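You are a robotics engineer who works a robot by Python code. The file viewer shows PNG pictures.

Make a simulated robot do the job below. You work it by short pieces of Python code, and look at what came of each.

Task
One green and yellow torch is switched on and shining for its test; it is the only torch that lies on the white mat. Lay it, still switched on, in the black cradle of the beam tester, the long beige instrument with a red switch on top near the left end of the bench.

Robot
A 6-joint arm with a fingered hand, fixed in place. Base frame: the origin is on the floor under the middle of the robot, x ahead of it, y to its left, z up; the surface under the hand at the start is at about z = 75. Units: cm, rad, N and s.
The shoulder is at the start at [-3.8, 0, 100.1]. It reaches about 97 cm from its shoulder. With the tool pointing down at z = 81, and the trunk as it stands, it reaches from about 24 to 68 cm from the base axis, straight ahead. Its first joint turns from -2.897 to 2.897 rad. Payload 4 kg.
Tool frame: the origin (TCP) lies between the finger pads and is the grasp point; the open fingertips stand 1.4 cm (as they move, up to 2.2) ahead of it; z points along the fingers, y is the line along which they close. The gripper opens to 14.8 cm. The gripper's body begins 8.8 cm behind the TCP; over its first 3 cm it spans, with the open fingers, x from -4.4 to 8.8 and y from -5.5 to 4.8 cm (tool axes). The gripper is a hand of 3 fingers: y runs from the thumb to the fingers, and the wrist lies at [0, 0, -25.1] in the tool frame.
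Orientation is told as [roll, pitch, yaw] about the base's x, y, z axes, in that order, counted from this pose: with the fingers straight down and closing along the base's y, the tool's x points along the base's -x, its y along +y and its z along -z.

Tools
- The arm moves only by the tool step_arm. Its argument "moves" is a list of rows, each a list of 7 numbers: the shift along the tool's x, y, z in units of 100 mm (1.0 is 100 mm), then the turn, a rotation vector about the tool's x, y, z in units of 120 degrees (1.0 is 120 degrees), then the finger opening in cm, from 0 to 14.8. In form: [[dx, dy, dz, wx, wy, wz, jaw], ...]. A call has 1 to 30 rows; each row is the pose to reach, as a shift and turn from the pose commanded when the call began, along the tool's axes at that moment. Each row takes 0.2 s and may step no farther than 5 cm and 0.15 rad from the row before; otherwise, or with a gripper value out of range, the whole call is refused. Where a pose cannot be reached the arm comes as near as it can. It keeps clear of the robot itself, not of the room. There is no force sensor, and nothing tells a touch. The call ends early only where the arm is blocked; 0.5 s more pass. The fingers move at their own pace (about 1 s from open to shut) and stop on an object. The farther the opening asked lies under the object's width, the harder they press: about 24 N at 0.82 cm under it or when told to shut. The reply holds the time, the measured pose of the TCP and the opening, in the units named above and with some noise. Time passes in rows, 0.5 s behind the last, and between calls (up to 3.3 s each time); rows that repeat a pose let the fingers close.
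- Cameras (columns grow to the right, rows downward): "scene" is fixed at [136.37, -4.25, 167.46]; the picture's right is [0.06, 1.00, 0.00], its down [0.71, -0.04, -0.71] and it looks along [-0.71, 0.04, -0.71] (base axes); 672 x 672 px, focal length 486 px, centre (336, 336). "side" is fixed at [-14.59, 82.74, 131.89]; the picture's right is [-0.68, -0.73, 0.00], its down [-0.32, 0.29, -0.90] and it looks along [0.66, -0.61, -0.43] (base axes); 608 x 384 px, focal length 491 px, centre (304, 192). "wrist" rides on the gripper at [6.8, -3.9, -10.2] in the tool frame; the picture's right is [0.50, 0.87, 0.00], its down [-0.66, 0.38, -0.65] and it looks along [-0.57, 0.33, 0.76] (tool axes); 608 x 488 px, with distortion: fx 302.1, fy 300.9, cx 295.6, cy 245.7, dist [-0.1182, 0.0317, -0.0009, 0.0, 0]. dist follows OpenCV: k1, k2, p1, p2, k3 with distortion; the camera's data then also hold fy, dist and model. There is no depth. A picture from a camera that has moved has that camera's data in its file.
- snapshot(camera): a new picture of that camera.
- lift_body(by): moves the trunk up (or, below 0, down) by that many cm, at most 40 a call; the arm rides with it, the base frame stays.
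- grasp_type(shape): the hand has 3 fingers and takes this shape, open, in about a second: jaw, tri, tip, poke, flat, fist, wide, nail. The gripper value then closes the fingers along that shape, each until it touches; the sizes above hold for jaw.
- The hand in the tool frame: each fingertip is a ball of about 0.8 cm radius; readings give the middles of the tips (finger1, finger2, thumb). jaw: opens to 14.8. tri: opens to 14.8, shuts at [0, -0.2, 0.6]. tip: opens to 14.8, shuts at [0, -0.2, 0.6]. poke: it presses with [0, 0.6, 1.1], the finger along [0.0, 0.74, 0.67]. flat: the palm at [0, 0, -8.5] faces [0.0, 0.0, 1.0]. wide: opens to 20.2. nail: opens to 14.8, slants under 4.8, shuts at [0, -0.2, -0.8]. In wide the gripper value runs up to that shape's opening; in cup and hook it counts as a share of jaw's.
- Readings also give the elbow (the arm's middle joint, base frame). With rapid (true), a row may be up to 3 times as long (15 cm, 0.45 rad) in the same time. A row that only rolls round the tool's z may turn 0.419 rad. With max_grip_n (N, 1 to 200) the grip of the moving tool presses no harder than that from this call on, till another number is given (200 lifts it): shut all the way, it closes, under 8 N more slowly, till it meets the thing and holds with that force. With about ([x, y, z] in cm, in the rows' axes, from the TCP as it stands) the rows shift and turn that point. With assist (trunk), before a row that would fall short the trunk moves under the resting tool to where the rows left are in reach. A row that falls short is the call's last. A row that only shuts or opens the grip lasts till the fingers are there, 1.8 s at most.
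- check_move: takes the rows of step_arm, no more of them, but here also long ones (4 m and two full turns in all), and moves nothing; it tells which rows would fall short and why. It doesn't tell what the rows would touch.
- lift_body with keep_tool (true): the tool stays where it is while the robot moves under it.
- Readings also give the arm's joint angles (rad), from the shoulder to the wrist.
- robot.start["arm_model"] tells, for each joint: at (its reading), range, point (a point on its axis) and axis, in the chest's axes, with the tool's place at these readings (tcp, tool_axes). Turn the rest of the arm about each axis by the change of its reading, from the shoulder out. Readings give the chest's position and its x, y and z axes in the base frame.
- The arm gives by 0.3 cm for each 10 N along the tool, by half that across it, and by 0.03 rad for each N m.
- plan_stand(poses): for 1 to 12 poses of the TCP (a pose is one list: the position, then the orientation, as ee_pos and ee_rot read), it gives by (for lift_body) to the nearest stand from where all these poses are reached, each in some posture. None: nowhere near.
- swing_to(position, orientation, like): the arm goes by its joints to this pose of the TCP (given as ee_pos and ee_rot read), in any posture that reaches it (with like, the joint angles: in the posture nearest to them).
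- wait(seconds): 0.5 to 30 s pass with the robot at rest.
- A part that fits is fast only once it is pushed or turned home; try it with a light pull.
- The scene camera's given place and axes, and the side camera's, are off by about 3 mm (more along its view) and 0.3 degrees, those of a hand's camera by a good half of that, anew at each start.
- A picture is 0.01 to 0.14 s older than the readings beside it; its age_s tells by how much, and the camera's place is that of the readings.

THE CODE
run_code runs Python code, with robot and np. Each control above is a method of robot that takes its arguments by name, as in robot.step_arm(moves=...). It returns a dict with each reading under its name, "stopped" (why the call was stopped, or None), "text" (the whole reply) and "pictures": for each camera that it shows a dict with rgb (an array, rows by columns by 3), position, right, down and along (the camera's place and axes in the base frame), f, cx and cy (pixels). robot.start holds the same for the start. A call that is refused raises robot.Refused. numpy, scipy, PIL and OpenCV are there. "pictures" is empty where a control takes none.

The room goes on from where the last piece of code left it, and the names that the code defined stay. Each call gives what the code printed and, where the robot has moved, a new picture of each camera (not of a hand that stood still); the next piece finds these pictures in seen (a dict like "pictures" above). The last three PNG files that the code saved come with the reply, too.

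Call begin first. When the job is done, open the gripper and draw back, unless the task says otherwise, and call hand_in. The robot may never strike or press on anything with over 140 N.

Request:
begin()

```text
The code runs in /workdir/runs/start0.
t: 0.0
ee_pos: [53.04, 7.5, 102.13]
ee_rot: [-0.001, -0.001, 0.001]
width: 14.78
shape: jaw
fingertips: [[7.09, 4.04, 0.55], [-7.18, 4.08, 0.61], [-0.03, -8.17, 0.59]]
joint angles: [-0.147, 0.349, 0.0, 1.225, -0.03, 1.372, -1.421]
elbow: [18.89, 2.22, 129.86]
trunk travel left (down, up): [-15.0, 16.7]
chest position: [-6.76, -0.04, 100.59]
chest axes: [[0.9806, -0.0002, -0.196], [0.0002, 1.0, 0.0], [0.196, 0.0, 0.9806]]
at 0 s; pictures: scene, wrist, side
```

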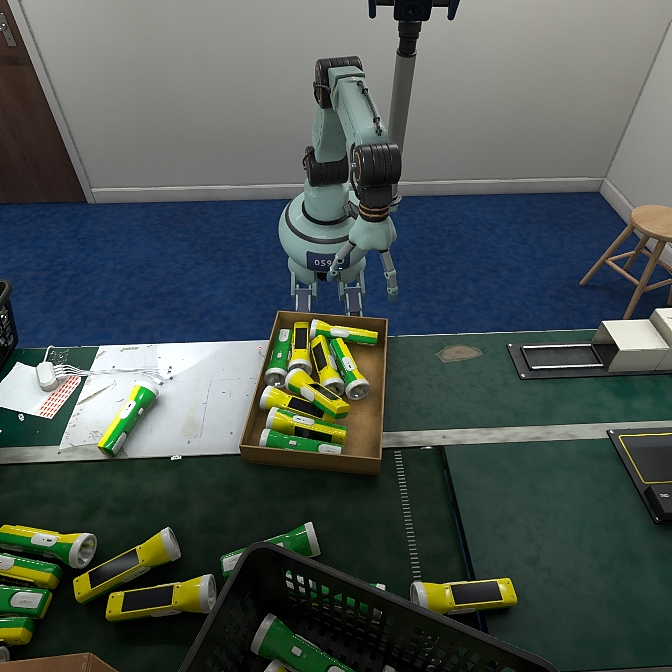

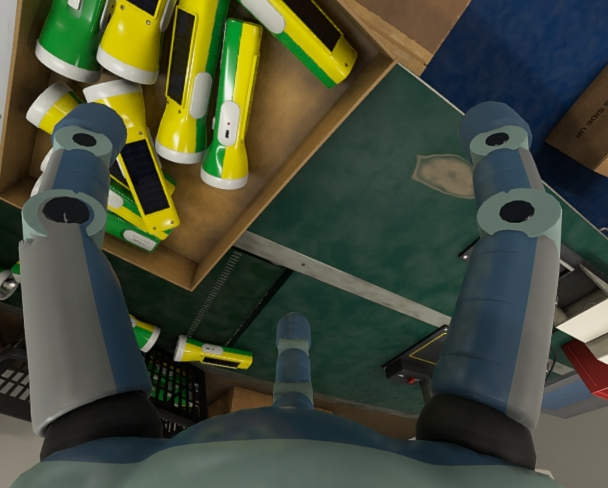

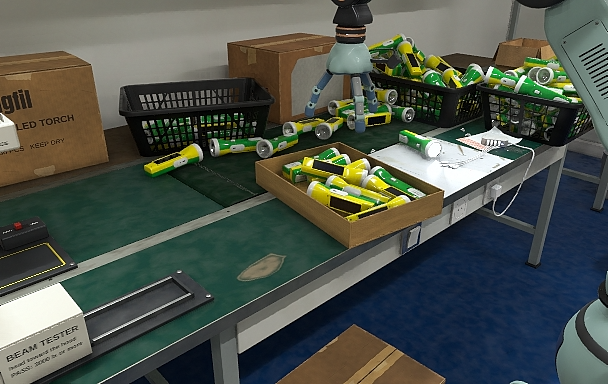

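```python
from PIL import Image
import json
for k,v in robot.start.items():
    if k!='pictures': print(k, v)
P=robot.start['pictures']
for k,v in P.items():
    print(k,{a:b for a,b in v.items() if a!='rgb'})
def crop(p,box,s,name):
    im=Image.fromarray(p['rgb']).crop(box); im=im.resize((im.width*s,im.height*s),Image.LANCZOS); im.save(name)
crop(P['scene'],(40,320,260,480),5,'a.png')
crop(P['scene'],(480,280,672,420),5,'b.png')
crop(P['side'],(0,230,230,384),5,'c.png')
```

```text
stopped None
text t: 0.0
ee_pos: [53.04, 7.5, 102.13]
ee_rot: [-0.001, -0.001, 0.001]
width: 14.78
shape: jaw
fingertips: [[7.09, 4.04, 0.55], [-7.18, 4.08, 0.61], [-0.03, -8.17, 0.59]]
joint angles: [-0.147, 0.349, 0.0, 1.225, -0.03, 1.372, -1.421]
elbow: [18.89, 2.22, 129.86]
trunk travel left (down, up): [-15.0, 16.7]
chest position: [-6.76, -0.04, 100.59]
chest axes: [[0.9806, -0.0002, -0.196], [0.0002, 1.0, 0.0], [0.196, 0.0, 0.9806]]
t 0.0
ee_pos [53.04, 7.5, 102.13]
ee_rot [-0.001, -0.001, 0.001]
width 14.78
shape jaw
fingertips [[7.09, 4.04, 0.55], [-7.18, 4.08, 0.61], [-0.03, -8.17, 0.59]]
joint angles [-0.147, 0.349, 0.0, 1.225, -0.03, 1.372, -1.421]
elbow [18.89, 2.22, 129.86]
trunk travel left (down, up) [-15.0, 16.7]
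chest position [-6.76, -0.04, 100.59]
chest axes [[0.9806, -0.0002, -0.196], [0.0002, 1.0, 0.0], [0.196, 0.0, 0.9806]]
arm_model {'at': [-0.14678, 0.34872, 0.0, 1.22505, -0.02932, 1.37253, -1.42087], 'range': [[-2.86234, 2.86234], [-1.46608, 2.05949], [0.0, 0.0], [0.03491, 2.56563], [-2.86234, 2.86234], [-2.00713, 2.00713], [-3.00197, 3.00197]], 'point': [[3.0, 0.0, -16.75], [3.0, 0.0, 0.0], [6.8, 0.56, 10.56], [19.19, 2.39, 33.89], [30.14, 4.01, 37.66], [53.39, 7.45, 37.59], [54.76, 7.45, 30.73]], 'axis': [[0.0, 0.0, -1.0], [-0.1463, 0.9892, 0.0], [0.0, 0.0, 0.0], [-0.1463, 0.9892, 0.0], [0.9892, 0.1463, -0.0029], [-0.1463, 0.9888, -0.0294], [0.1963, -0.0001, -0.9805]], 'slides': [False, False, False, False, False, False, False], 'tcp': [58.31, 7.45, 13.01], 'tool_axes': [[-0.9805, 0.0002, -0.1963], [0.0002, 1.0, -0.0001], [0.1963, -0.0001, -0.9805]]}
scene {'position': array([136.37,  -4.25, 167.46]), 'right': array([0.0571, 0.9984, 0.    ]), 'down': array([ 0.7065, -0.0404, -0.7066]), 'along': array([-0.7054,  0.0403, -0.7076]), 'f': 486.1, 'cx': 336.0, 'cy': 336.0, 'age_s': 0.066}
wrist {'position': array([ 46.25,   3.58, 112.16]), 'right': array([-5.001e-01,  8.659e-01,  2.000e-04]), 'down': array([0.6558, 0.3785, 0.6532]), 'along': array([ 0.5656,  0.3268, -0.7572]), 'f': 302.1, 'cx': 295.6, 'cy': 245.7, 'fy': 300.9, 'dist': array([-0.1182,  0.0317, -0.0009,  0.    ,  0.    ]), 'model': 'radial', 'age_s': 0.029}
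side {'position': array([-14.59,  82.74, 131.89]), 'right': array([-0.6785, -0.7346,  0.    ]), 'down': array([-0.3167,  0.2925, -0.9023]), 'along': array([ 0.6629, -0.6122, -0.4311]), 'f': 491.1, 'cx': 304.0, 'cy': 192.0, 'age_s': 0.068}
at 0 s; pictures: a.png, b.png, c.png
```

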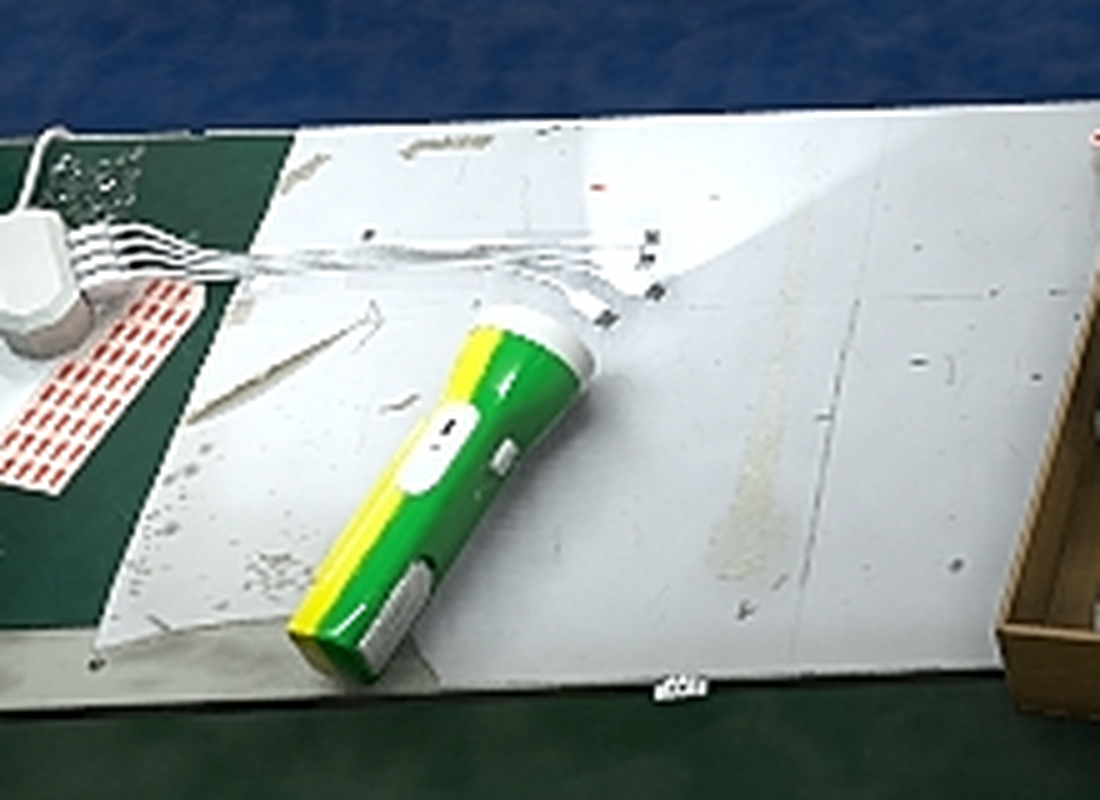

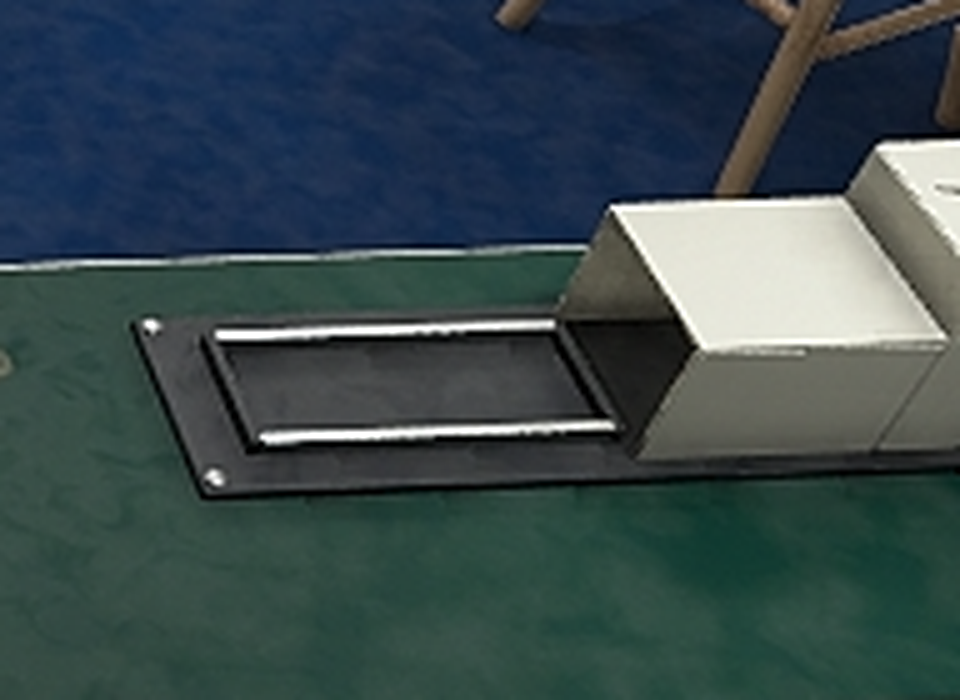

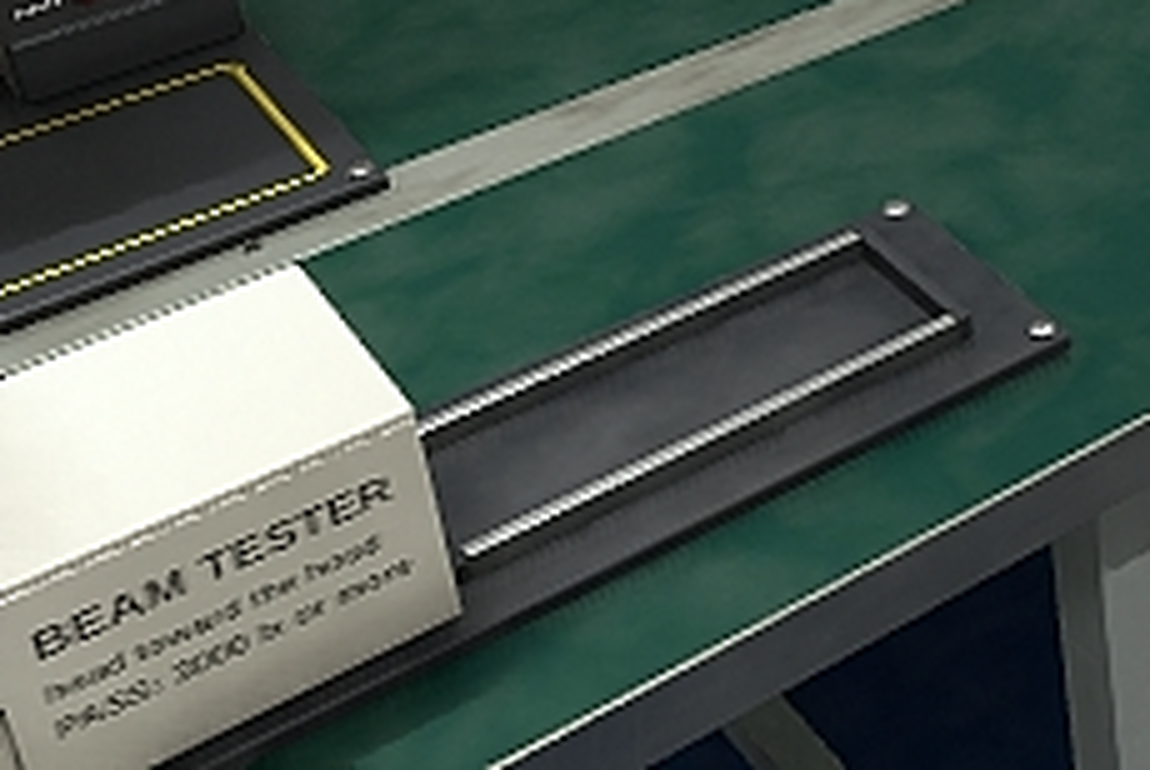

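```python
import cv2
from scipy.spatial.transform import Rotation as Rot
np.set_printoptions(precision=2,suppress=True)
def ray(p,u,v):
    if 'dist' in p:
        K=np.array([[p['f'],0,p['cx']],[0,p['fy'],p['cy']],[0,0,1]])
        x,y=cv2.undistortPointsIter(np.array([[[u,v]]],float),K,np.array(p['dist']),None,None,(3,100,1e-9))[0,0]
    else: x,y=(u-p['cx'])/p['f'],(v-p['cy'])/p['f']
    d=np.array(p['along'])+x*np.array(p['right'])+y*np.array(p['down'])
    return np.array(p['position']),d/np.linalg.norm(d)
def onz(p,u,v,z):
    o,d=ray(p,u,v); return o+d*(z-o[2])/d[2]
def tri(*obs):
    A=np.zeros((3,3));b=np.zeros(3);R=[]
    for p,u,v in obs:
        o,d=ray(p,u,v);M=np.eye(3)-np.outer(d,d);A+=M;b+=M@o;R.append((M,o))
    x=np.linalg.solve(A,b); return x,np.array([np.linalg.norm(M@(x-o)) for M,o in R])
def proj(p,X):
    X=np.atleast_2d(X)-p['position']
    c=np.stack([X@p['right'],X@p['down'],X@p['along']],1)
    K=np.array([[p['f'],0,p['cx']],[0,p.get('fy',p['f']),p['cy']],[0,0,1]])
    return cv2.projectPoints(c,np.zeros(3),np.zeros(3),K,np.array(p.get('dist',np.zeros(5))))[0][:,0]
sc,sd=P['scene'],P['side']
A=lambda u,v:(sc,40+u/5-.5,320+v/5-.5)
B=lambda u,v:(sc,480+u/5-.5,280+v/5-.5)
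C=lambda u,v:(sd,u/5-.5,230+v/5-.5)
print('screw near',tri(B(152,326),C(1042,329)))
print('screw far',tri(B(213,477),C(896,209)))
print('rail near -y',tri(B(216,334),C(953,320)))
print('rail far -y',tri(B(262,438),C(860,236)))
print('rail near +y',tri(B(555,324),C(467,553)))
print('rail far +y',onz(*B(614,426),77))
print('hood near top',tri(B(612,207),C(412,412)))
print('hood far top',tri(B(697,349),C(297,264)))
print('torch head',onz(*A(535,345),78),'tail',onz(*A(335,655),77))
crop(sd,(370,110,520,200),7,'a.png')
```

```text
screw near (array([51.01, 46.12, 76.02]), array([0., 0.]))
screw far (array([61.38, 46.05, 76.  ]), array([0.13, 0.13]))
rail near -y (array([52.6 , 48.77, 76.91]), array([0.02, 0.02]))
rail far -y (array([59.66, 48.67, 76.86]), array([0.04, 0.04]))
rail near +y (array([52.78, 66.5 , 76.8 ]), array([0.09, 0.09]))
rail far +y [60.02 66.36 77.  ]
hood near top (array([51.4 , 67.39, 83.77]), array([0.08, 0.08]))
hood far top (array([61.26, 67.23, 83.82]), array([0.1, 0.1]))
torch head [ 62.04 -44.57  78.  ] tail [ 77.8  -49.85  77.  ]
at 0 s; pictures: a.png
```

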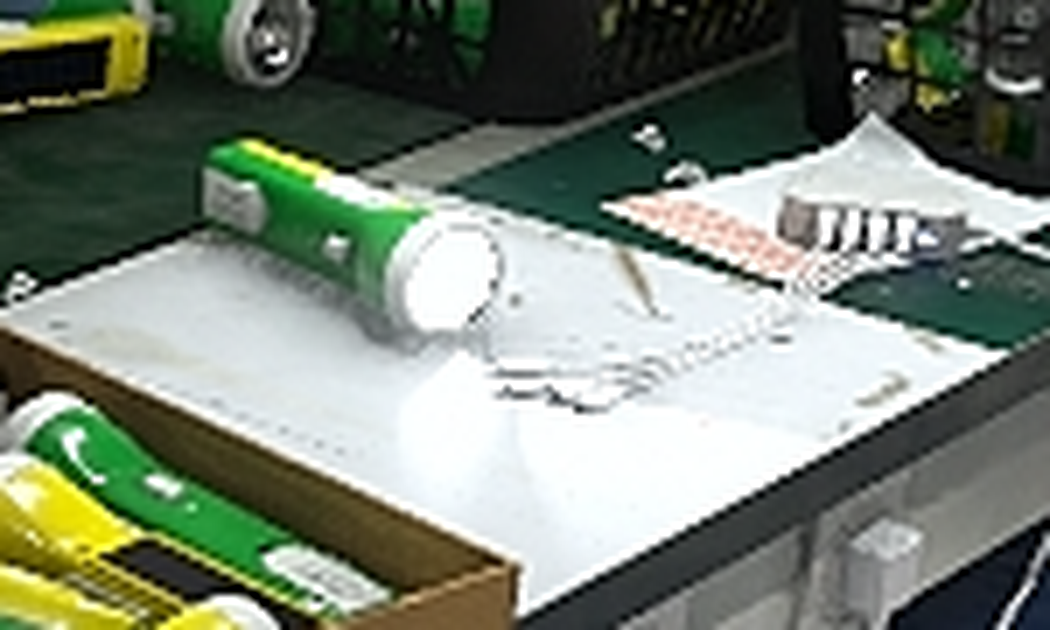

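```python
R0=np.diag([-1.,1,-1])
def Rm(rpy): return Rot.from_euler('xyz',rpy).as_matrix()@R0
def rpy(R): return Rot.from_matrix(R@R0.T).as_euler('xyz')
for poses in ([[71,-47.5,77.5,0,0,2.82]],[[71,-47.5,77.5,0,0,2.82],[71,-47.5,92,0,0,2.82]],[[71,-47.5,77.5,0,0,2.82],[71,-47.5,92,0,0,2.82],[56,56,78,0,0,1.57],[56,56,92,0,0,1.57]],[[56,56,78,0,0,1.57],[56,56,92,0,0,1.57]],[[71,-47.5,77.5,0,-0.2,2.82]],[[71,-47.5,77.5,0,0.2,2.82]]):
    try: print(robot.plan_stand(poses=poses)['text'])
    except Exception as e: print(e)
```

```text
by: None
by: None
by: None
by: None
by: None
by: None
at 0 s; pictures: scene, wrist, side
```

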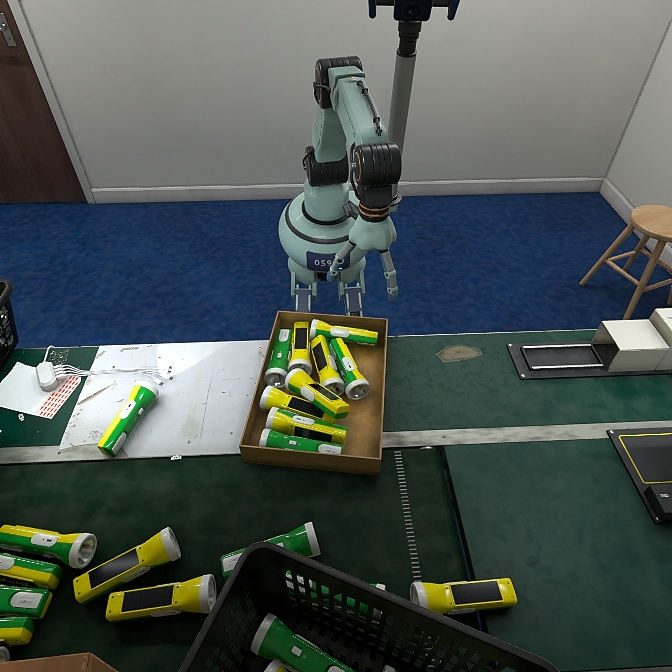

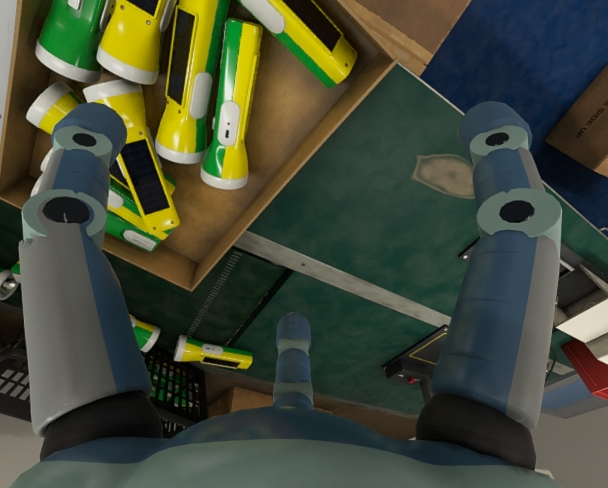

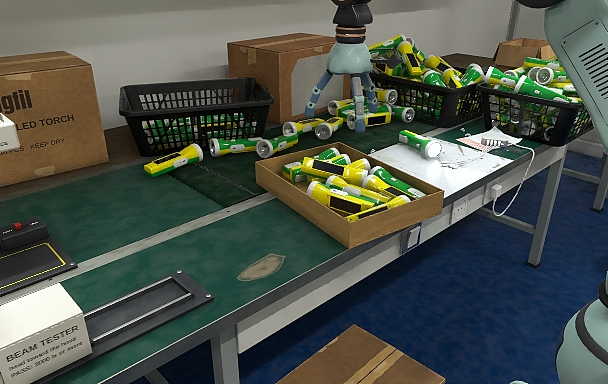

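```python
def Rt(yaw,tilt,az):
    # tool leaned by tilt so that the fingers point toward azimuth az (deg)
    a=np.radians(az); ax=np.array([np.sin(a),-np.cos(a),0])
    return Rot.from_rotvec(ax*np.radians(tilt)).as_matrix()@Rm([0,0,np.radians(yaw)])
print(Rt(161.5,40,-18.5))
def ps(*L):
    try: return robot.plan_stand(poses=[[*map(float,p),*map(float,rpy(R))] for p,R in L])['text']
    except Exception as e: return str(e)
for t in (20,25,30,35,40,45,50,55):
    print('pick',t,ps(([70,-47.2,77.5],Rt(161.5,t,-18.5))),ps(([70,-47.2,77.5],Rt(161.5,t,-32))))
for t in (10,15,20,25,30,35,40,45):
    print('place',t,ps(([56.2,55.5,78.3],Rt(90,t,90))),ps(([56.2,55.5,78.3],Rt(90,t,45))),ps(([56.2,55.5,78.3],Rt(90,t,0))))
```

```text
[[ 0.73 -0.32  0.61]
 [-0.24 -0.95 -0.2 ]
 [ 0.64  0.   -0.77]]
pick 20 by: None by: None
pick 25 by: None by: None
pick 30 by: None by: None
pick 35 by: None by: None
pick 40 by: None by: None
pick 45 by: None by: -10.0
pick 50 by: -10.0 by: -10.0
pick 55 by: -10.0 by: -10.0
place 10 by: None by: None by: None
place 15 by: None by: None by: None
place 20 by: None by: None by: None
place 25 by: None by: None by: None
place 30 by: None by: None by: None
place 35 by: None by: 0.0 by: None
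place 40 by: None by: -10.0 by: None
place 45 by: None by: -10.0 by: None
at 0 s; pictures: scene, wrist, side
```

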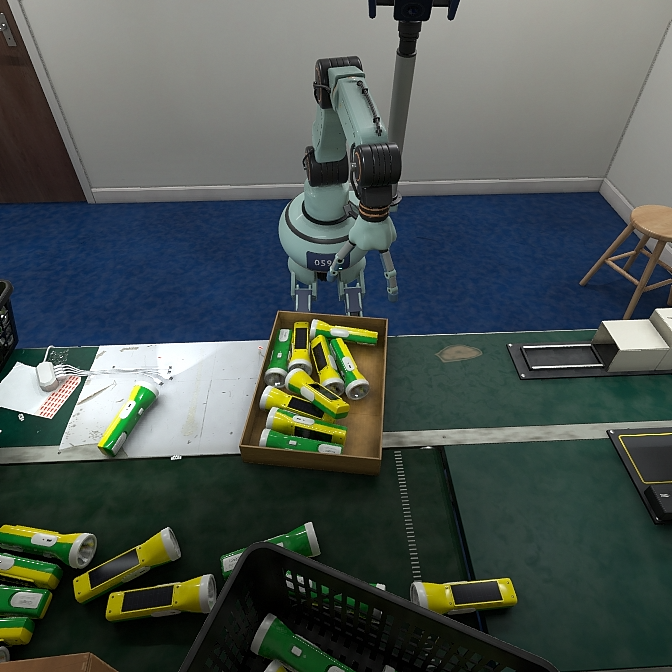

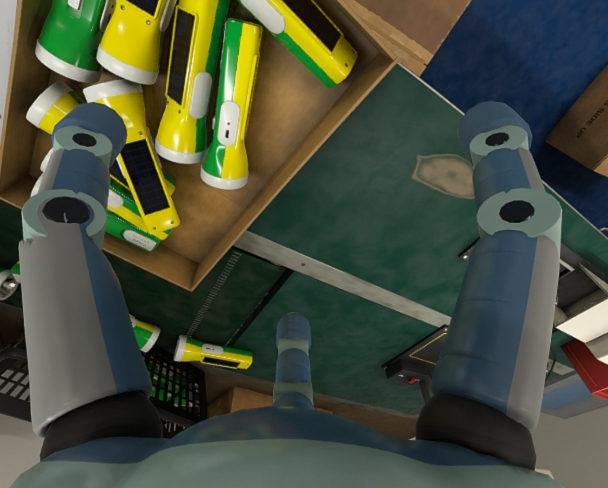

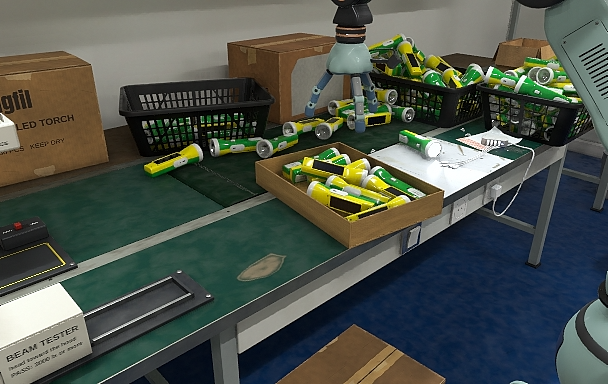

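```python
AM=robot.start['arm_model']
def show(r):
    print({k:r[k] for k in ('stopped','t','ee_pos','ee_rot','width','joint angles','elbow','chest position','trunk travel left (down, up)') if k in r})
r=robot.lift_body(by=-10,keep_tool=True); print(r['text'])
last=r
```

```text
t: 2.1
ee_pos: [53.02, 7.44, 102.21]
ee_rot: [-0.001, -0.003, 0.001]
width: 14.78
shape: jaw
fingertips: [[7.09, 4.04, 0.55], [-7.18, 4.08, 0.61], [-0.03, -8.17, 0.59]]
joint angles: [-0.166, 0.271, 0.0, 0.977, -0.038, 1.656, -1.414]
elbow: [19.23, 2.52, 120.47]
trunk travel left (down, up): [-5.0, 26.7]
chest position: [-5.08, -0.03, 90.33]
chest axes: [[0.9717, 0.0, -0.2361], [0.0, 1.0, 0.0], [0.2361, 0.0, 0.9717]]
at 2 s; pictures: scene, wrist, side
```

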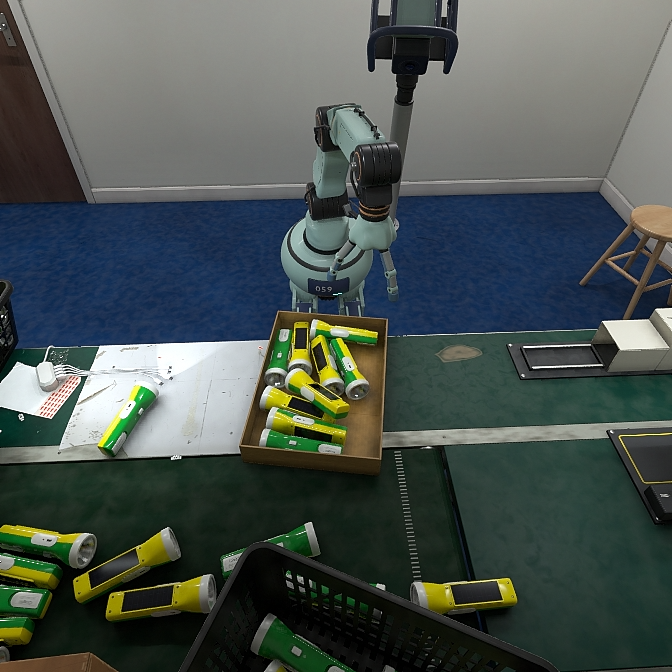

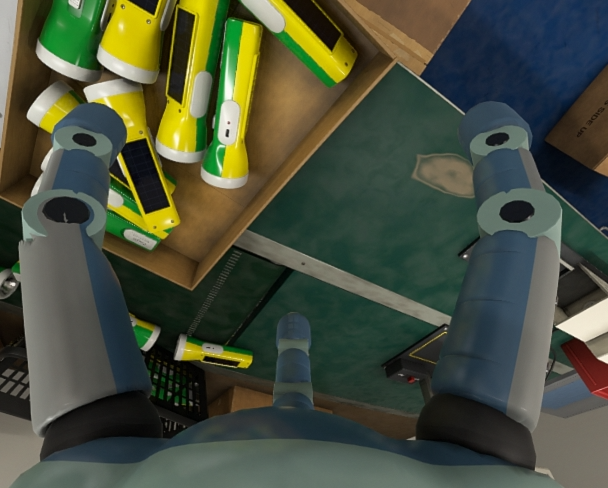

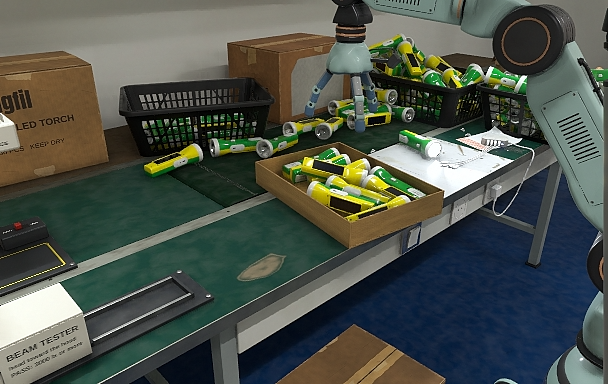

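```python
from scipy.optimize import least_squares
at=np.array(AM['at']);pts=np.array(AM['point']);axs=np.array(AM['axis']);rng=np.array(AM['range'])
def fk(q,r=None,full=False):
    r=r or last
    R=np.eye(3);t=np.zeros(3);J=[]
    for i in range(7):
        J.append(R@pts[i]+t)
        if i==2: continue
        Ri=Rot.from_rotvec(axs[i]/np.linalg.norm(axs[i])*(q[i]-at[i])).as_matrix()
        t=R@(pts[i]-Ri@pts[i])+t;R=R@Ri
    Cc=np.array(r['chest axes']).T;c=np.array(r['chest position'])
    p=Cc@(R@np.array(AM['tcp'])+t)+c;Rr=Cc@R@np.array(AM['tool_axes']).T
    if full: return p,Rr,np.array(J)@Cc.T+c
    return p,Rr
print(fk(last['joint angles'],full=True))
idx=[0,1,3,4,5,6]
def ik(p,R,q0=None):
    q0=np.array(last['joint angles'] if q0 is None else q0,float)
    def f(x):
        q=np.zeros(7);q[idx]=x;pp,RR=fk(q)
        return np.r_[pp-p,20*Rot.from_matrix(RR@R.T).as_rotvec()]
    lo=rng[idx,0].copy();hi=rng[idx,1].copy();lo[-1]=-7;hi[-1]=7
    s=least_squares(f,np.clip(q0[idx],lo+1e-3,hi-1e-3),bounds=(lo,hi));q=np.zeros(7);q[idx]=s.x
    return q,np.linalg.norm(s.fun)
for t in (40,45,50,55,60):
    for az in (-18.5,-25,-32):
        print('pick',t,az,*ik(np.array([70,-47.2,77.5]),Rt(161.5,t,az),[.6,1,0,1.9,0,.5,1.3]))
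for t in (25,30,35,40,45,50):
    for az in (45,60,75,90):
        print('place',t,az,*ik(np.array([56.2,55.5,78.3]),Rt(90,t,az),[-.8,1,0,1.9,0,.5,-2.3]))
```

```text
(array([ 52.98,   7.49, 102.24]), array([[-1., -0.,  0.],
       [-0.,  1.,  0.],
       [-0.,  0., -1.]]), array([[ -6.12,  -0.03,  73.35],
       [ -2.16,  -0.03,  89.62],
       [  3.28,   0.47,  99.44],
       [ 19.23,   2.23, 120.5 ],
       [ 29.8 ,   3.76, 125.25],
       [ 52.92,   7.45, 127.31],
       [ 52.93,   7.46, 120.31]]))
pick 40 -18.5 [0.67 1.   0.   0.59 0.49 0.73 1.03] 2.3235040276898834e-12
pick 40 -25 [0.64 0.96 0.   0.65 0.38 0.66 1.1 ] 4.300270794143737e-14
pick 40 -32 [0.61 0.95 0.   0.67 0.22 0.63 1.21] 1.5781957735819963e-14
pick 45 -18.5 [0.67 0.92 0.   0.79 0.67 0.56 0.84] 1.0716096671984498e-10
pick 45 -25 [0.64 0.9  0.   0.83 0.53 0.48 0.95] 6.63928549035451e-14
pick 45 -32 [0.61 0.88 0.   0.85 0.29 0.43 1.14] 3.5582764182758586e-14
pick 50 -18.5 [0.67 0.88 0.   0.92 0.94 0.44 0.58] 9.3094624737801e-13
pick 50 -25 [0.64 0.86 0.   0.96 0.78 0.34 0.69] 3.694876827745589e-14
pick 50 -32 [0.61 0.84 0.   0.98 0.44 0.27 0.99] 9.202310442323222e-12
pick 55 -18.5 [0.68 0.86 0.   1.02 1.31 0.38 0.21] 5.2645975686823136e-14
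pick 55 -25 [0.64 0.84 0.   1.06 1.26 0.25 0.22] 2.0572530728039804e-13
pick 55 -32 [0.6  0.82 0.   1.08 0.93 0.13 0.51] 5.967829095713647e-12
pick 60 -18.5 [ 0.68  0.85  0.    1.1   1.72  0.37 -0.2 ] 1.3042810976915154e-14
pick 60 -25 [ 0.64  0.83  0.    1.14 -1.25 -0.25  2.73] 5.20101793195722e-14
pick 60 -32 [ 0.6   0.81  0.    1.15 -0.87 -0.12  2.3 ] 1.0831540037952173e-11
place 25 45 [-0.8   0.94  0.    0.62 -0.19  0.98 -2.32] 1.586437569063903e-13
place 25 60 [-0.76  0.97  0.    0.55 -0.03  1.03 -2.42] 3.07821074603347e-14
place 25 75 [-0.72  1.13  0.    0.21  0.1   1.26 -2.47] 0.14762219595851578
place 25 90 [-0.69  1.13  0.    0.21  0.2   1.29 -2.5 ] 1.3408503814891672
place 30 45 [-0.8   0.84  0.    0.84 -0.21  0.77 -2.29] 2.931026677280226e-14
place 30 60 [-0.75  0.86  0.    0.79  0.02  0.82 -2.46] 1.697069428263478e-14
place 30 75 [-0.7   0.94  0.    0.61  0.19  0.98 -2.56] 4.892018957052625e-13
place 30 90 [-0.67  1.14  0.    0.21  0.28  1.27 -2.54] 0.5249526097315943
place 35 45 [-0.79  0.78  0.    1.   -0.24  0.59 -2.25] 7.998725290304334e-14
place 35 60 [-0.74  0.8   0.    0.95  0.09  0.64 -2.52] 7.639817784345416e-14
place 35 75 [-0.69  0.87  0.    0.8   0.3   0.82 -2.66] 2.932918848732152e-14
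place 35 90 [-0.65  1.05  0.    0.42  0.38  1.14 -2.64] 8.64827473218399e-11
place 40 45 [-0.79  0.74  0.    1.13 -0.3   0.42 -2.19] 2.2021909515274383e-14
place 40 60 [-0.72  0.75  0.    1.08  0.2   0.49 -2.63] 3.8333253879924203e-11
place 40 75 [-0.67  0.82  0.    0.93  0.45  0.7  -2.8 ] 5.173232112785432e-12
place 40 90 [-0.62  0.96  0.    0.62  0.52  1.01 -2.76] 2.2597964064942488e-13
place 45 45 [-0.79  0.71  0.    1.23 -0.43  0.26 -2.07] 1.7566879468373e-11
place 45 60 [-0.71  0.72  0.    1.18  0.39  0.35 -2.83] 9.157734641169574e-12
place 45 75 [-0.65  0.79  0.    1.03  0.64  0.6  -2.99] 9.88162493949257e-12
place 45 90 [-0.6   0.92  0.    0.75  0.66  0.93 -2.9 ] 5.754324473059814e-12
place 50 45 [-0.78  0.69  0.    1.32 -0.84  0.12 -1.66] 7.533024380882636e-14
place 50 60 [-0.7   0.7   0.    1.27  0.79  0.24 -3.22] 4.722578589788289e-14
place 50 75 [-0.63  0.77  0.    1.12  0.88  0.54 -3.22] 1.3764000452886514e-12
place 50 90 [-0.58  0.9   0.    0.83  0.81  0.88 -3.04] 8.48332923993702e-14
at 2 s; pictures: none, as the robot has not moved
```

```python
FT={}
for shp in ('jaw','tip','tri','nail'):
    r=robot.grasp_type(shape=shp)
    for w in (9,7,5.5,4,2.5):
        r=robot.step_arm(moves=[[0,0,0,0,0,0,w]])
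        FT[shp,w]=np.array(r['fingertips']); print(shp,w,r['width'],r['fingertips'])
r=robot.grasp_type(shape='jaw')
r=robot.step_arm(moves=[[0,0,0,0,0,0,5.5]]);last=r;show(r)
crop(robot.start['pictures']['wrist'],(20,0,380,260),3,'a.png')
```

```text
jaw 9 9.01 [[4.38, 2.58, 0.53], [-4.46, 2.55, 0.6], [-0.01, -5.38, 0.61]]
jaw 7 6.96 [[3.67, 2.12, 0.72], [-3.76, 2.07, 0.59], [0.0, -4.29, 0.58]]
jaw 5.5 5.18 [[2.74, 1.63, 0.51], [-2.8, 1.57, 0.48], [0.0, -3.35, 0.52]]
jaw 4 3.93 [[2.31, 1.32, 0.63], [-2.28, 1.28, 0.57], [-0.08, -2.67, 0.59]]
jaw 2.5 2.41 [[1.54, 0.89, 0.57], [-1.59, 0.84, 0.63], [-0.02, -2.02, 0.56]]
tip 9 8.93 [[4.53, 2.62, 0.6], [-4.47, 2.64, 0.6], [0.04, -5.26, 0.61]]
tip 7 7.01 [[3.71, 2.2, 0.58], [-3.82, 2.19, 0.59], [-0.04, -4.29, 0.58]]
tip 5.5 5.46 [[3.05, 1.71, 0.58], [-3.05, 1.73, 0.63], [-0.05, -3.53, 0.52]]
tip 4 3.82 [[2.16, 1.29, 0.54], [-2.22, 1.31, 0.62], [0.0, -2.69, 0.59]]
tip 2.5 2.52 [[1.34, 0.8, 0.42], [-1.42, 0.76, 0.43], [0.0, -1.88, 0.51]]
tri 9 8.95 [[4.49, 2.63, 0.58], [-4.49, 2.66, 0.58], [0.0, -5.41, 0.63]]
tri 7 6.92 [[3.78, 2.21, 0.57], [-3.69, 2.13, 0.62], [-0.02, -4.32, 0.6]]
tri 5.5 5.5 [[3.11, 1.8, 0.63], [-3.04, 1.72, 0.67], [-0.02, -3.47, 0.65]]
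tri 4 3.98 [[2.35, 1.37, 0.63], [-2.4, 1.42, 0.62], [0.01, -2.65, 0.59]]
tri 2.5 2.47 [[1.66, 0.99, 0.64], [-1.68, 0.87, 0.5], [0.03, -1.97, 0.59]]
nail 9 8.89 [[4.52, 2.54, 0.55], [-4.46, 2.56, 0.62], [0.01, -5.3, 0.64]]
nail 7 7.05 [[3.74, 2.07, 0.51], [-3.72, 2.15, 0.44], [0.0, -4.14, 0.52]]
nail 5.5 5.43 [[2.72, 1.59, -0.42], [-2.67, 1.63, -0.52], [-0.1, -3.34, -0.43]]
nail 4 3.82 [[2.33, 1.41, -0.83], [-2.26, 1.33, -0.8], [0.05, -2.77, -0.81]]
nail 2.5 2.45 [[1.65, 1.01, -0.85], [-1.65, 0.98, -0.83], [0.05, -2.11, -0.74]]
{'stopped': None, 't': 34.6, 'ee_pos': [53.15, 7.48, 102.02], 'ee_rot': [-0.001, -0.001, 0.001], 'width': 5.36, 'joint angles': [-0.166, 0.272, 0.0, 0.979, -0.038, 1.656, -1.414], 'elbow': [19.25, 2.33, 120.29], 'chest position': [-5.09, -0.03, 90.34], 'trunk travel left (down, up)': [-5.0, 26.7]}
at 35 s; pictures: scene, wrist, side, a.png
```

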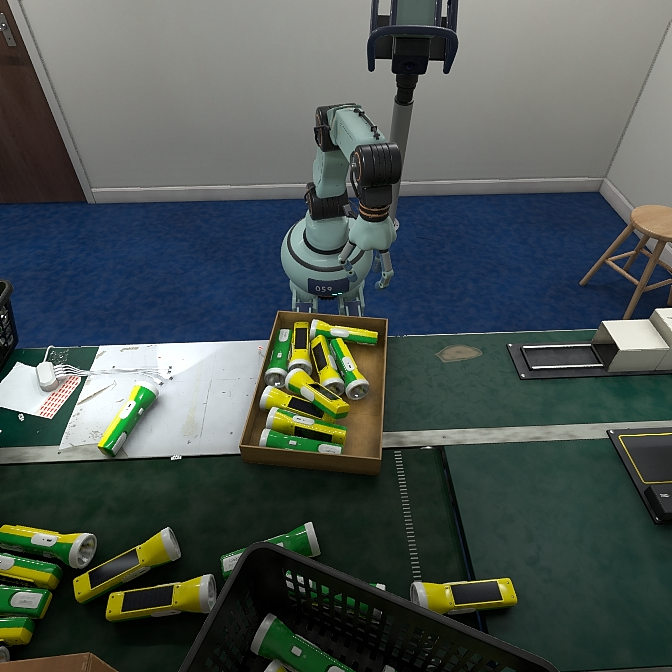

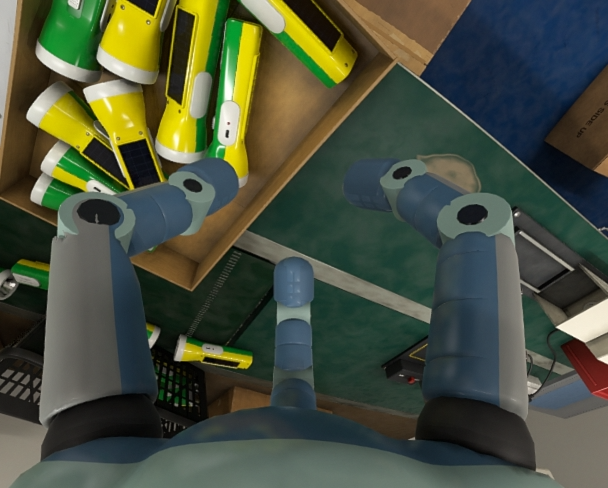

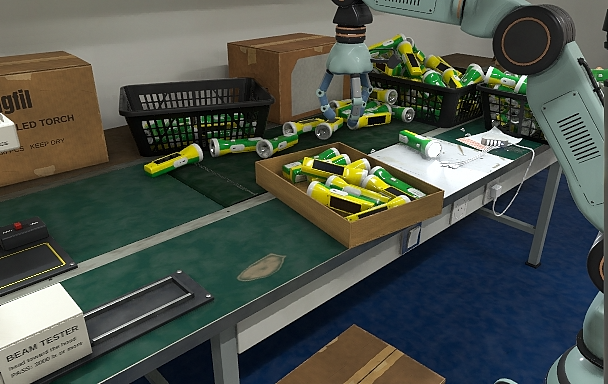

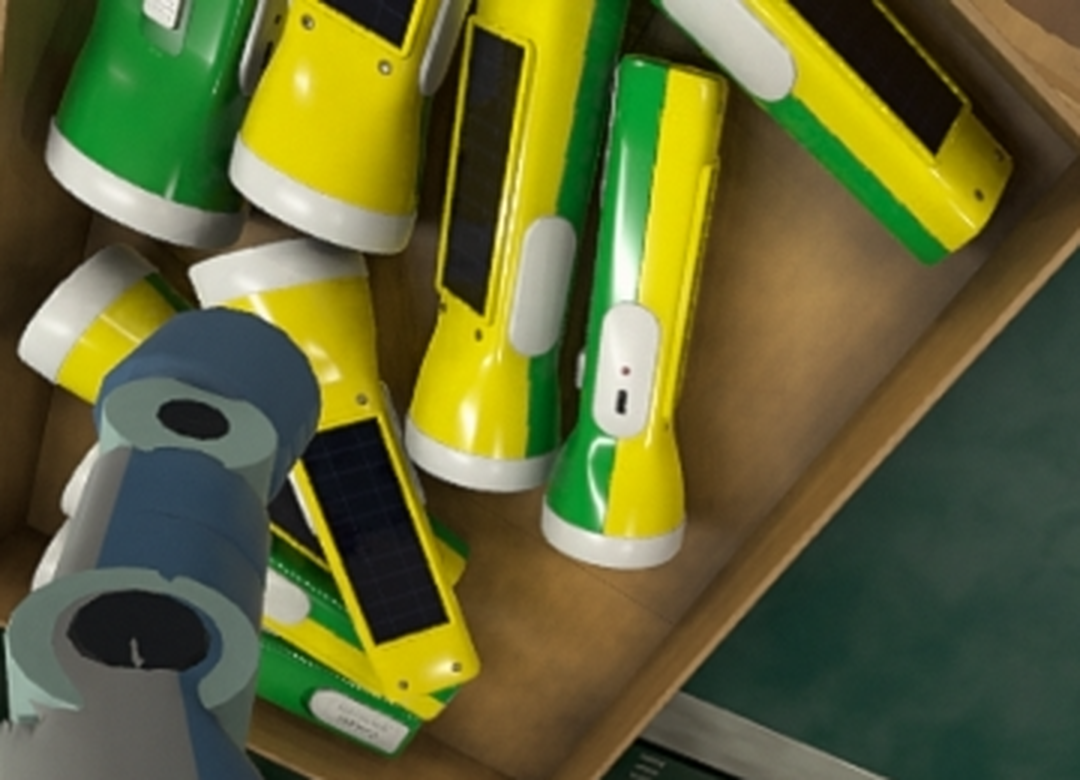

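```python
cmd=[np.array([53.04,7.5,102.13]),Rm([0,0,0])]; JAW=5.5
def meas(r=None):
    r=r or last; return np.array(r['ee_pos']),Rm(r['ee_rot'])
def rows_for(path,jaws,base):
    p0,Ra=base
    return [[*map(float,Ra.T@(p-p0)/10),*map(float,Rot.from_matrix(Ra.T@R).as_rotvec()/np.radians(120)),float(j)] for (p,R),j in zip(path,jaws)]
def run(path,jaw=None,check=True,**kw):
    global last,cmd,JAW
    if jaw is not None: JAW=jaw
    i=0
    while i<len(path):
        n=0
        while n<30 and i+n<len(path) and Rot.from_matrix(cmd[1].T@path[i+n][1]).magnitude()<2.0: n+=1
        ch=path[i:i+n]; rows=rows_for(ch,[JAW]*n,cmd)
        last=robot.step_arm(moves=rows,**kw); i+=n
        p,R=meas(); e=np.linalg.norm(p-ch[-1][0]); ea=Rot.from_matrix(R.T@ch[-1][1]).magnitude()
        if last['stopped'] or e>0.8 or ea>0.05:
            print('STOP',e,ea,last['text']); cmd=[p,R]; return False
        cmd=[ch[-1][0].copy(),ch[-1][1].copy()]
    print('at',p,'err',p-cmd[0],'rot err',Rot.from_matrix(R@cmd[1].T).as_rotvec()*57.3,'w',last['width'],'q',last['joint angles']); return True
def line(p,R=None,step=2.5,ast=0.08,frm=None):
    p0,Ra=frm or cmd; p=np.array(p,float); R=Ra if R is None else R
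    rv=Rot.from_matrix(R@Ra.T).as_rotvec()
    n=max(1,int(np.ceil(max(np.linalg.norm(p-p0)/step,np.linalg.norm(rv)/ast))))
    return [(p0+(p-p0)*k/n,Rot.from_rotvec(rv*k/n).as_matrix()@Ra) for k in range(1,n+1)]
def go(p,R=None,step=2.5,ast=0.08,jaw=None,**kw): return run(line(p,R,step,ast),jaw,**kw)
def chk(path):
    return robot.check_move(moves=rows_for(path,[JAW]*len(path),cmd))['text']
def jpath(p,R,qg,step=3.0,ast=0.11):
    q1,e=ik(np.array(p,float),R,qg); q0,_=ik(*cmd); print('q',q0,q1,e)
    for n in range(2,200):
        path=[fk(q0+(q1-q0)*k/n) for k in range(n+1)]
        path=[(a,Rot.from_matrix(b).as_matrix()) for a,b in path]
        if all(np.linalg.norm(a[0]-b[0])<step and Rot.from_matrix(a[1].T@b[1]).magnitude()<ast for a,b in zip(path,path[1:])): break
    path[-1]=(np.array(p,float),R)
    return path[1:]
path=jpath([66,-46,98],Rt(161.5,42,-18.5),[.6,.7,0,.9,.5,.7,1.0])
print(len(path),np.array([p for p,_ in path])[::3])
print(chk(path[::2][:30]))
```

```text
q [-0.17  0.28  0.    0.97 -0.04  1.66 -1.41] [0.74 0.75 0.   0.53 0.46 1.01 1.12] 1.7052944219437373e-11
32 [[ 54.11   6.58 101.74]
 [ 57.2    3.48 100.64]
 [ 60.07  -0.13  99.66]
 [ 62.65  -4.25  98.82]
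 [ 64.85  -8.85  98.13]
 [ 66.62 -13.9   97.61]
 [ 67.88 -19.35  97.26]
 [ 68.57 -25.14  97.1 ]
 [ 68.62 -31.21  97.14]
 [ 67.98 -37.48  97.38]
 [ 66.62 -43.86  97.81]]
would fall short: row 16 (row 16: the arm is stretched; short by 4.2 cm and 5.794 rad; another posture of the arm reaches the last pose; with assist the robot looks for a place from which the rows are in reach)
fingertips at the last pose, as now bent (base frame): [[68.7, -46.1, 99.3], [64.3, -45.3, 95.5], [67.8, -40.6, 97.0]]
at 35 s; pictures: scene, wrist, side
```

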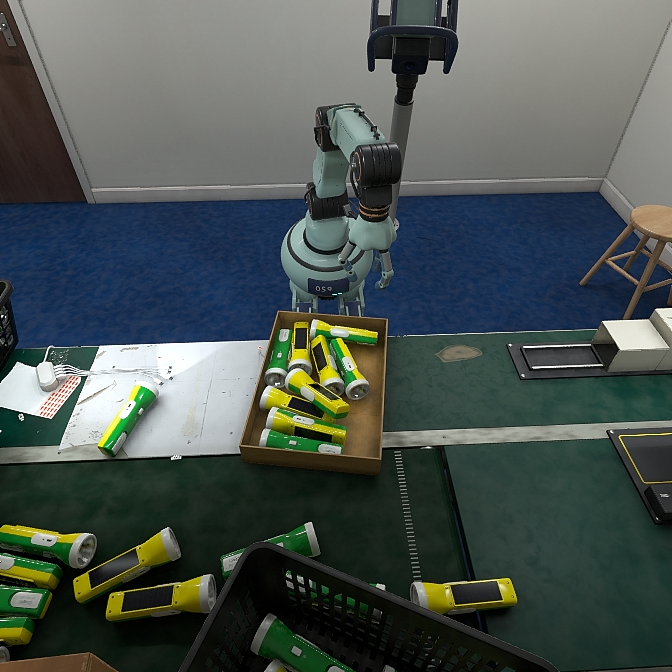

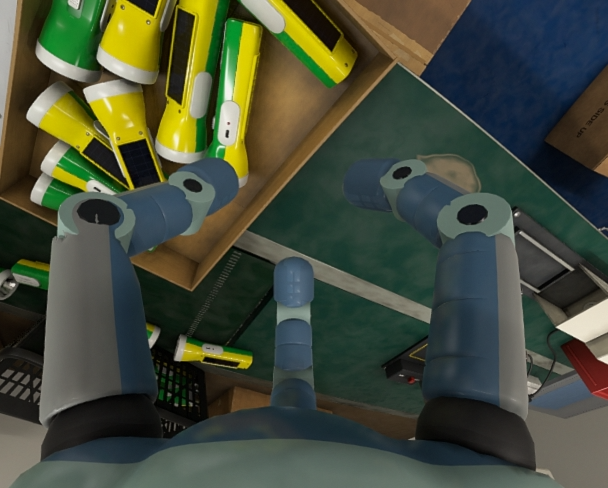

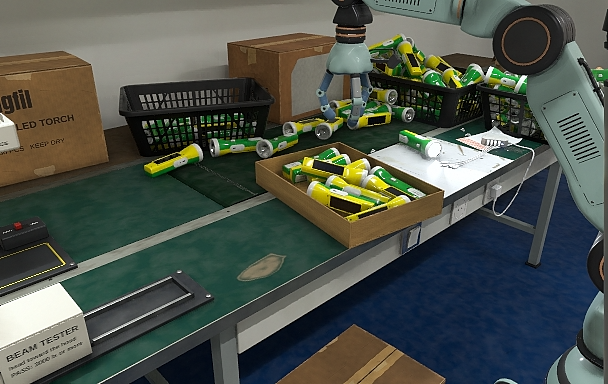

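```python
path=jpath([64,-45.5,96],Rt(161.5,42,-18.5),[.6,.7,0,.9,.5,.7,1.0])
print(np.array([p[2] for p,_ in path]).min())
run(path,jaw=12)
```

```text
q [-0.17  0.28  0.    0.97 -0.04  1.66 -1.41] [0.75 0.62 0.   0.83 0.53 0.87 1.  ] 3.339598804665053e-14
95.45079101790172
at [ 63.67 -45.73  95.76] err [-0.33 -0.23 -0.24] rot err [ 0.1  -0.09 -0.04] w 11.73 q [0.757, 0.62, 0.0, 0.834, 0.541, 0.864, 0.991]
at 42 s; pictures: scene, wrist, side
```

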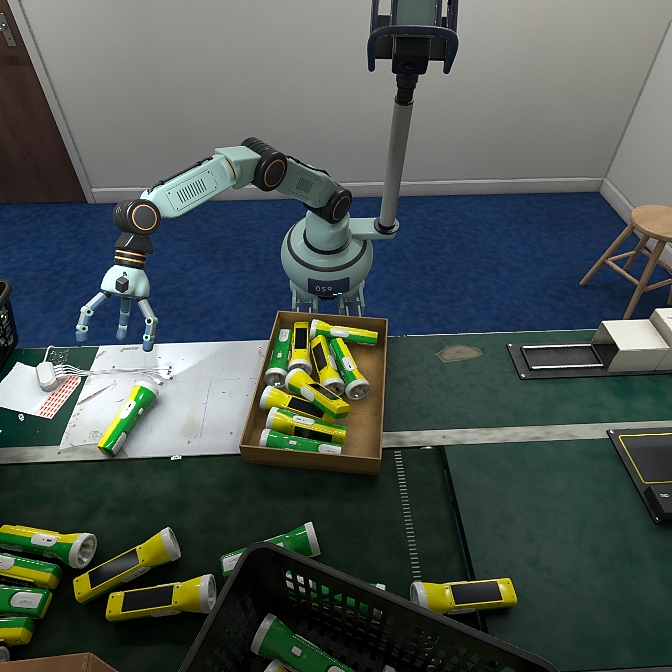

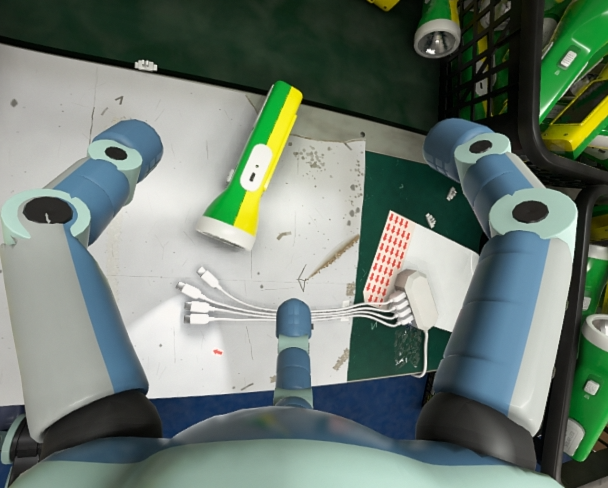

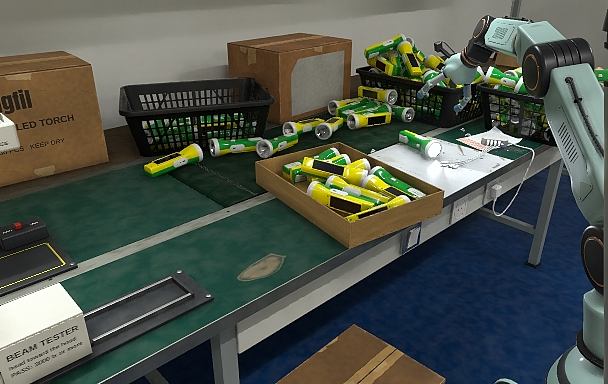

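```python
V=[seen['wrist']]
Rp=Rt(161.5,42,-18.5)
go([68,-47,88],Rp)
V.append(robot.snapshot(camera='wrist')['pictures']['wrist'])
go([68,-37,87],Rp)
V.append(robot.snapshot(camera='wrist')['pictures']['wrist'])
for v,n in zip(V,'abc'):
    print(v['position'])
crop(V[0],(170,60,330,270),5,'a.png')
Image.fromarray(V[1]['rgb']).resize((1216,976),Image.LANCZOS).save('b.png')
Image.fromarray(V[2]['rgb']).resize((1216,976),Image.LANCZOS).save('c.png')
```

```text
at [ 68.06 -46.94  87.71] err [ 0.06  0.06 -0.29] rot err [0.04 0.11 0.07] w 11.77 q [0.709, 0.815, 0.0, 0.684, 0.517, 0.803, 1.018]
at [ 67.64 -37.11  86.74] err [-0.36 -0.11 -0.26] rot err [-0.02 -0.05  0.19] w 11.77 q [0.578, 0.569, 0.0, 1.15, 0.517, 0.546, 1.025]
[ 63.27 -41.27 107.88]
[ 67.4  -42.63  99.87]
[ 67.12 -32.74  98.94]
at 45 s; pictures: scene, wrist, side, a.png, b.png, c.png
```

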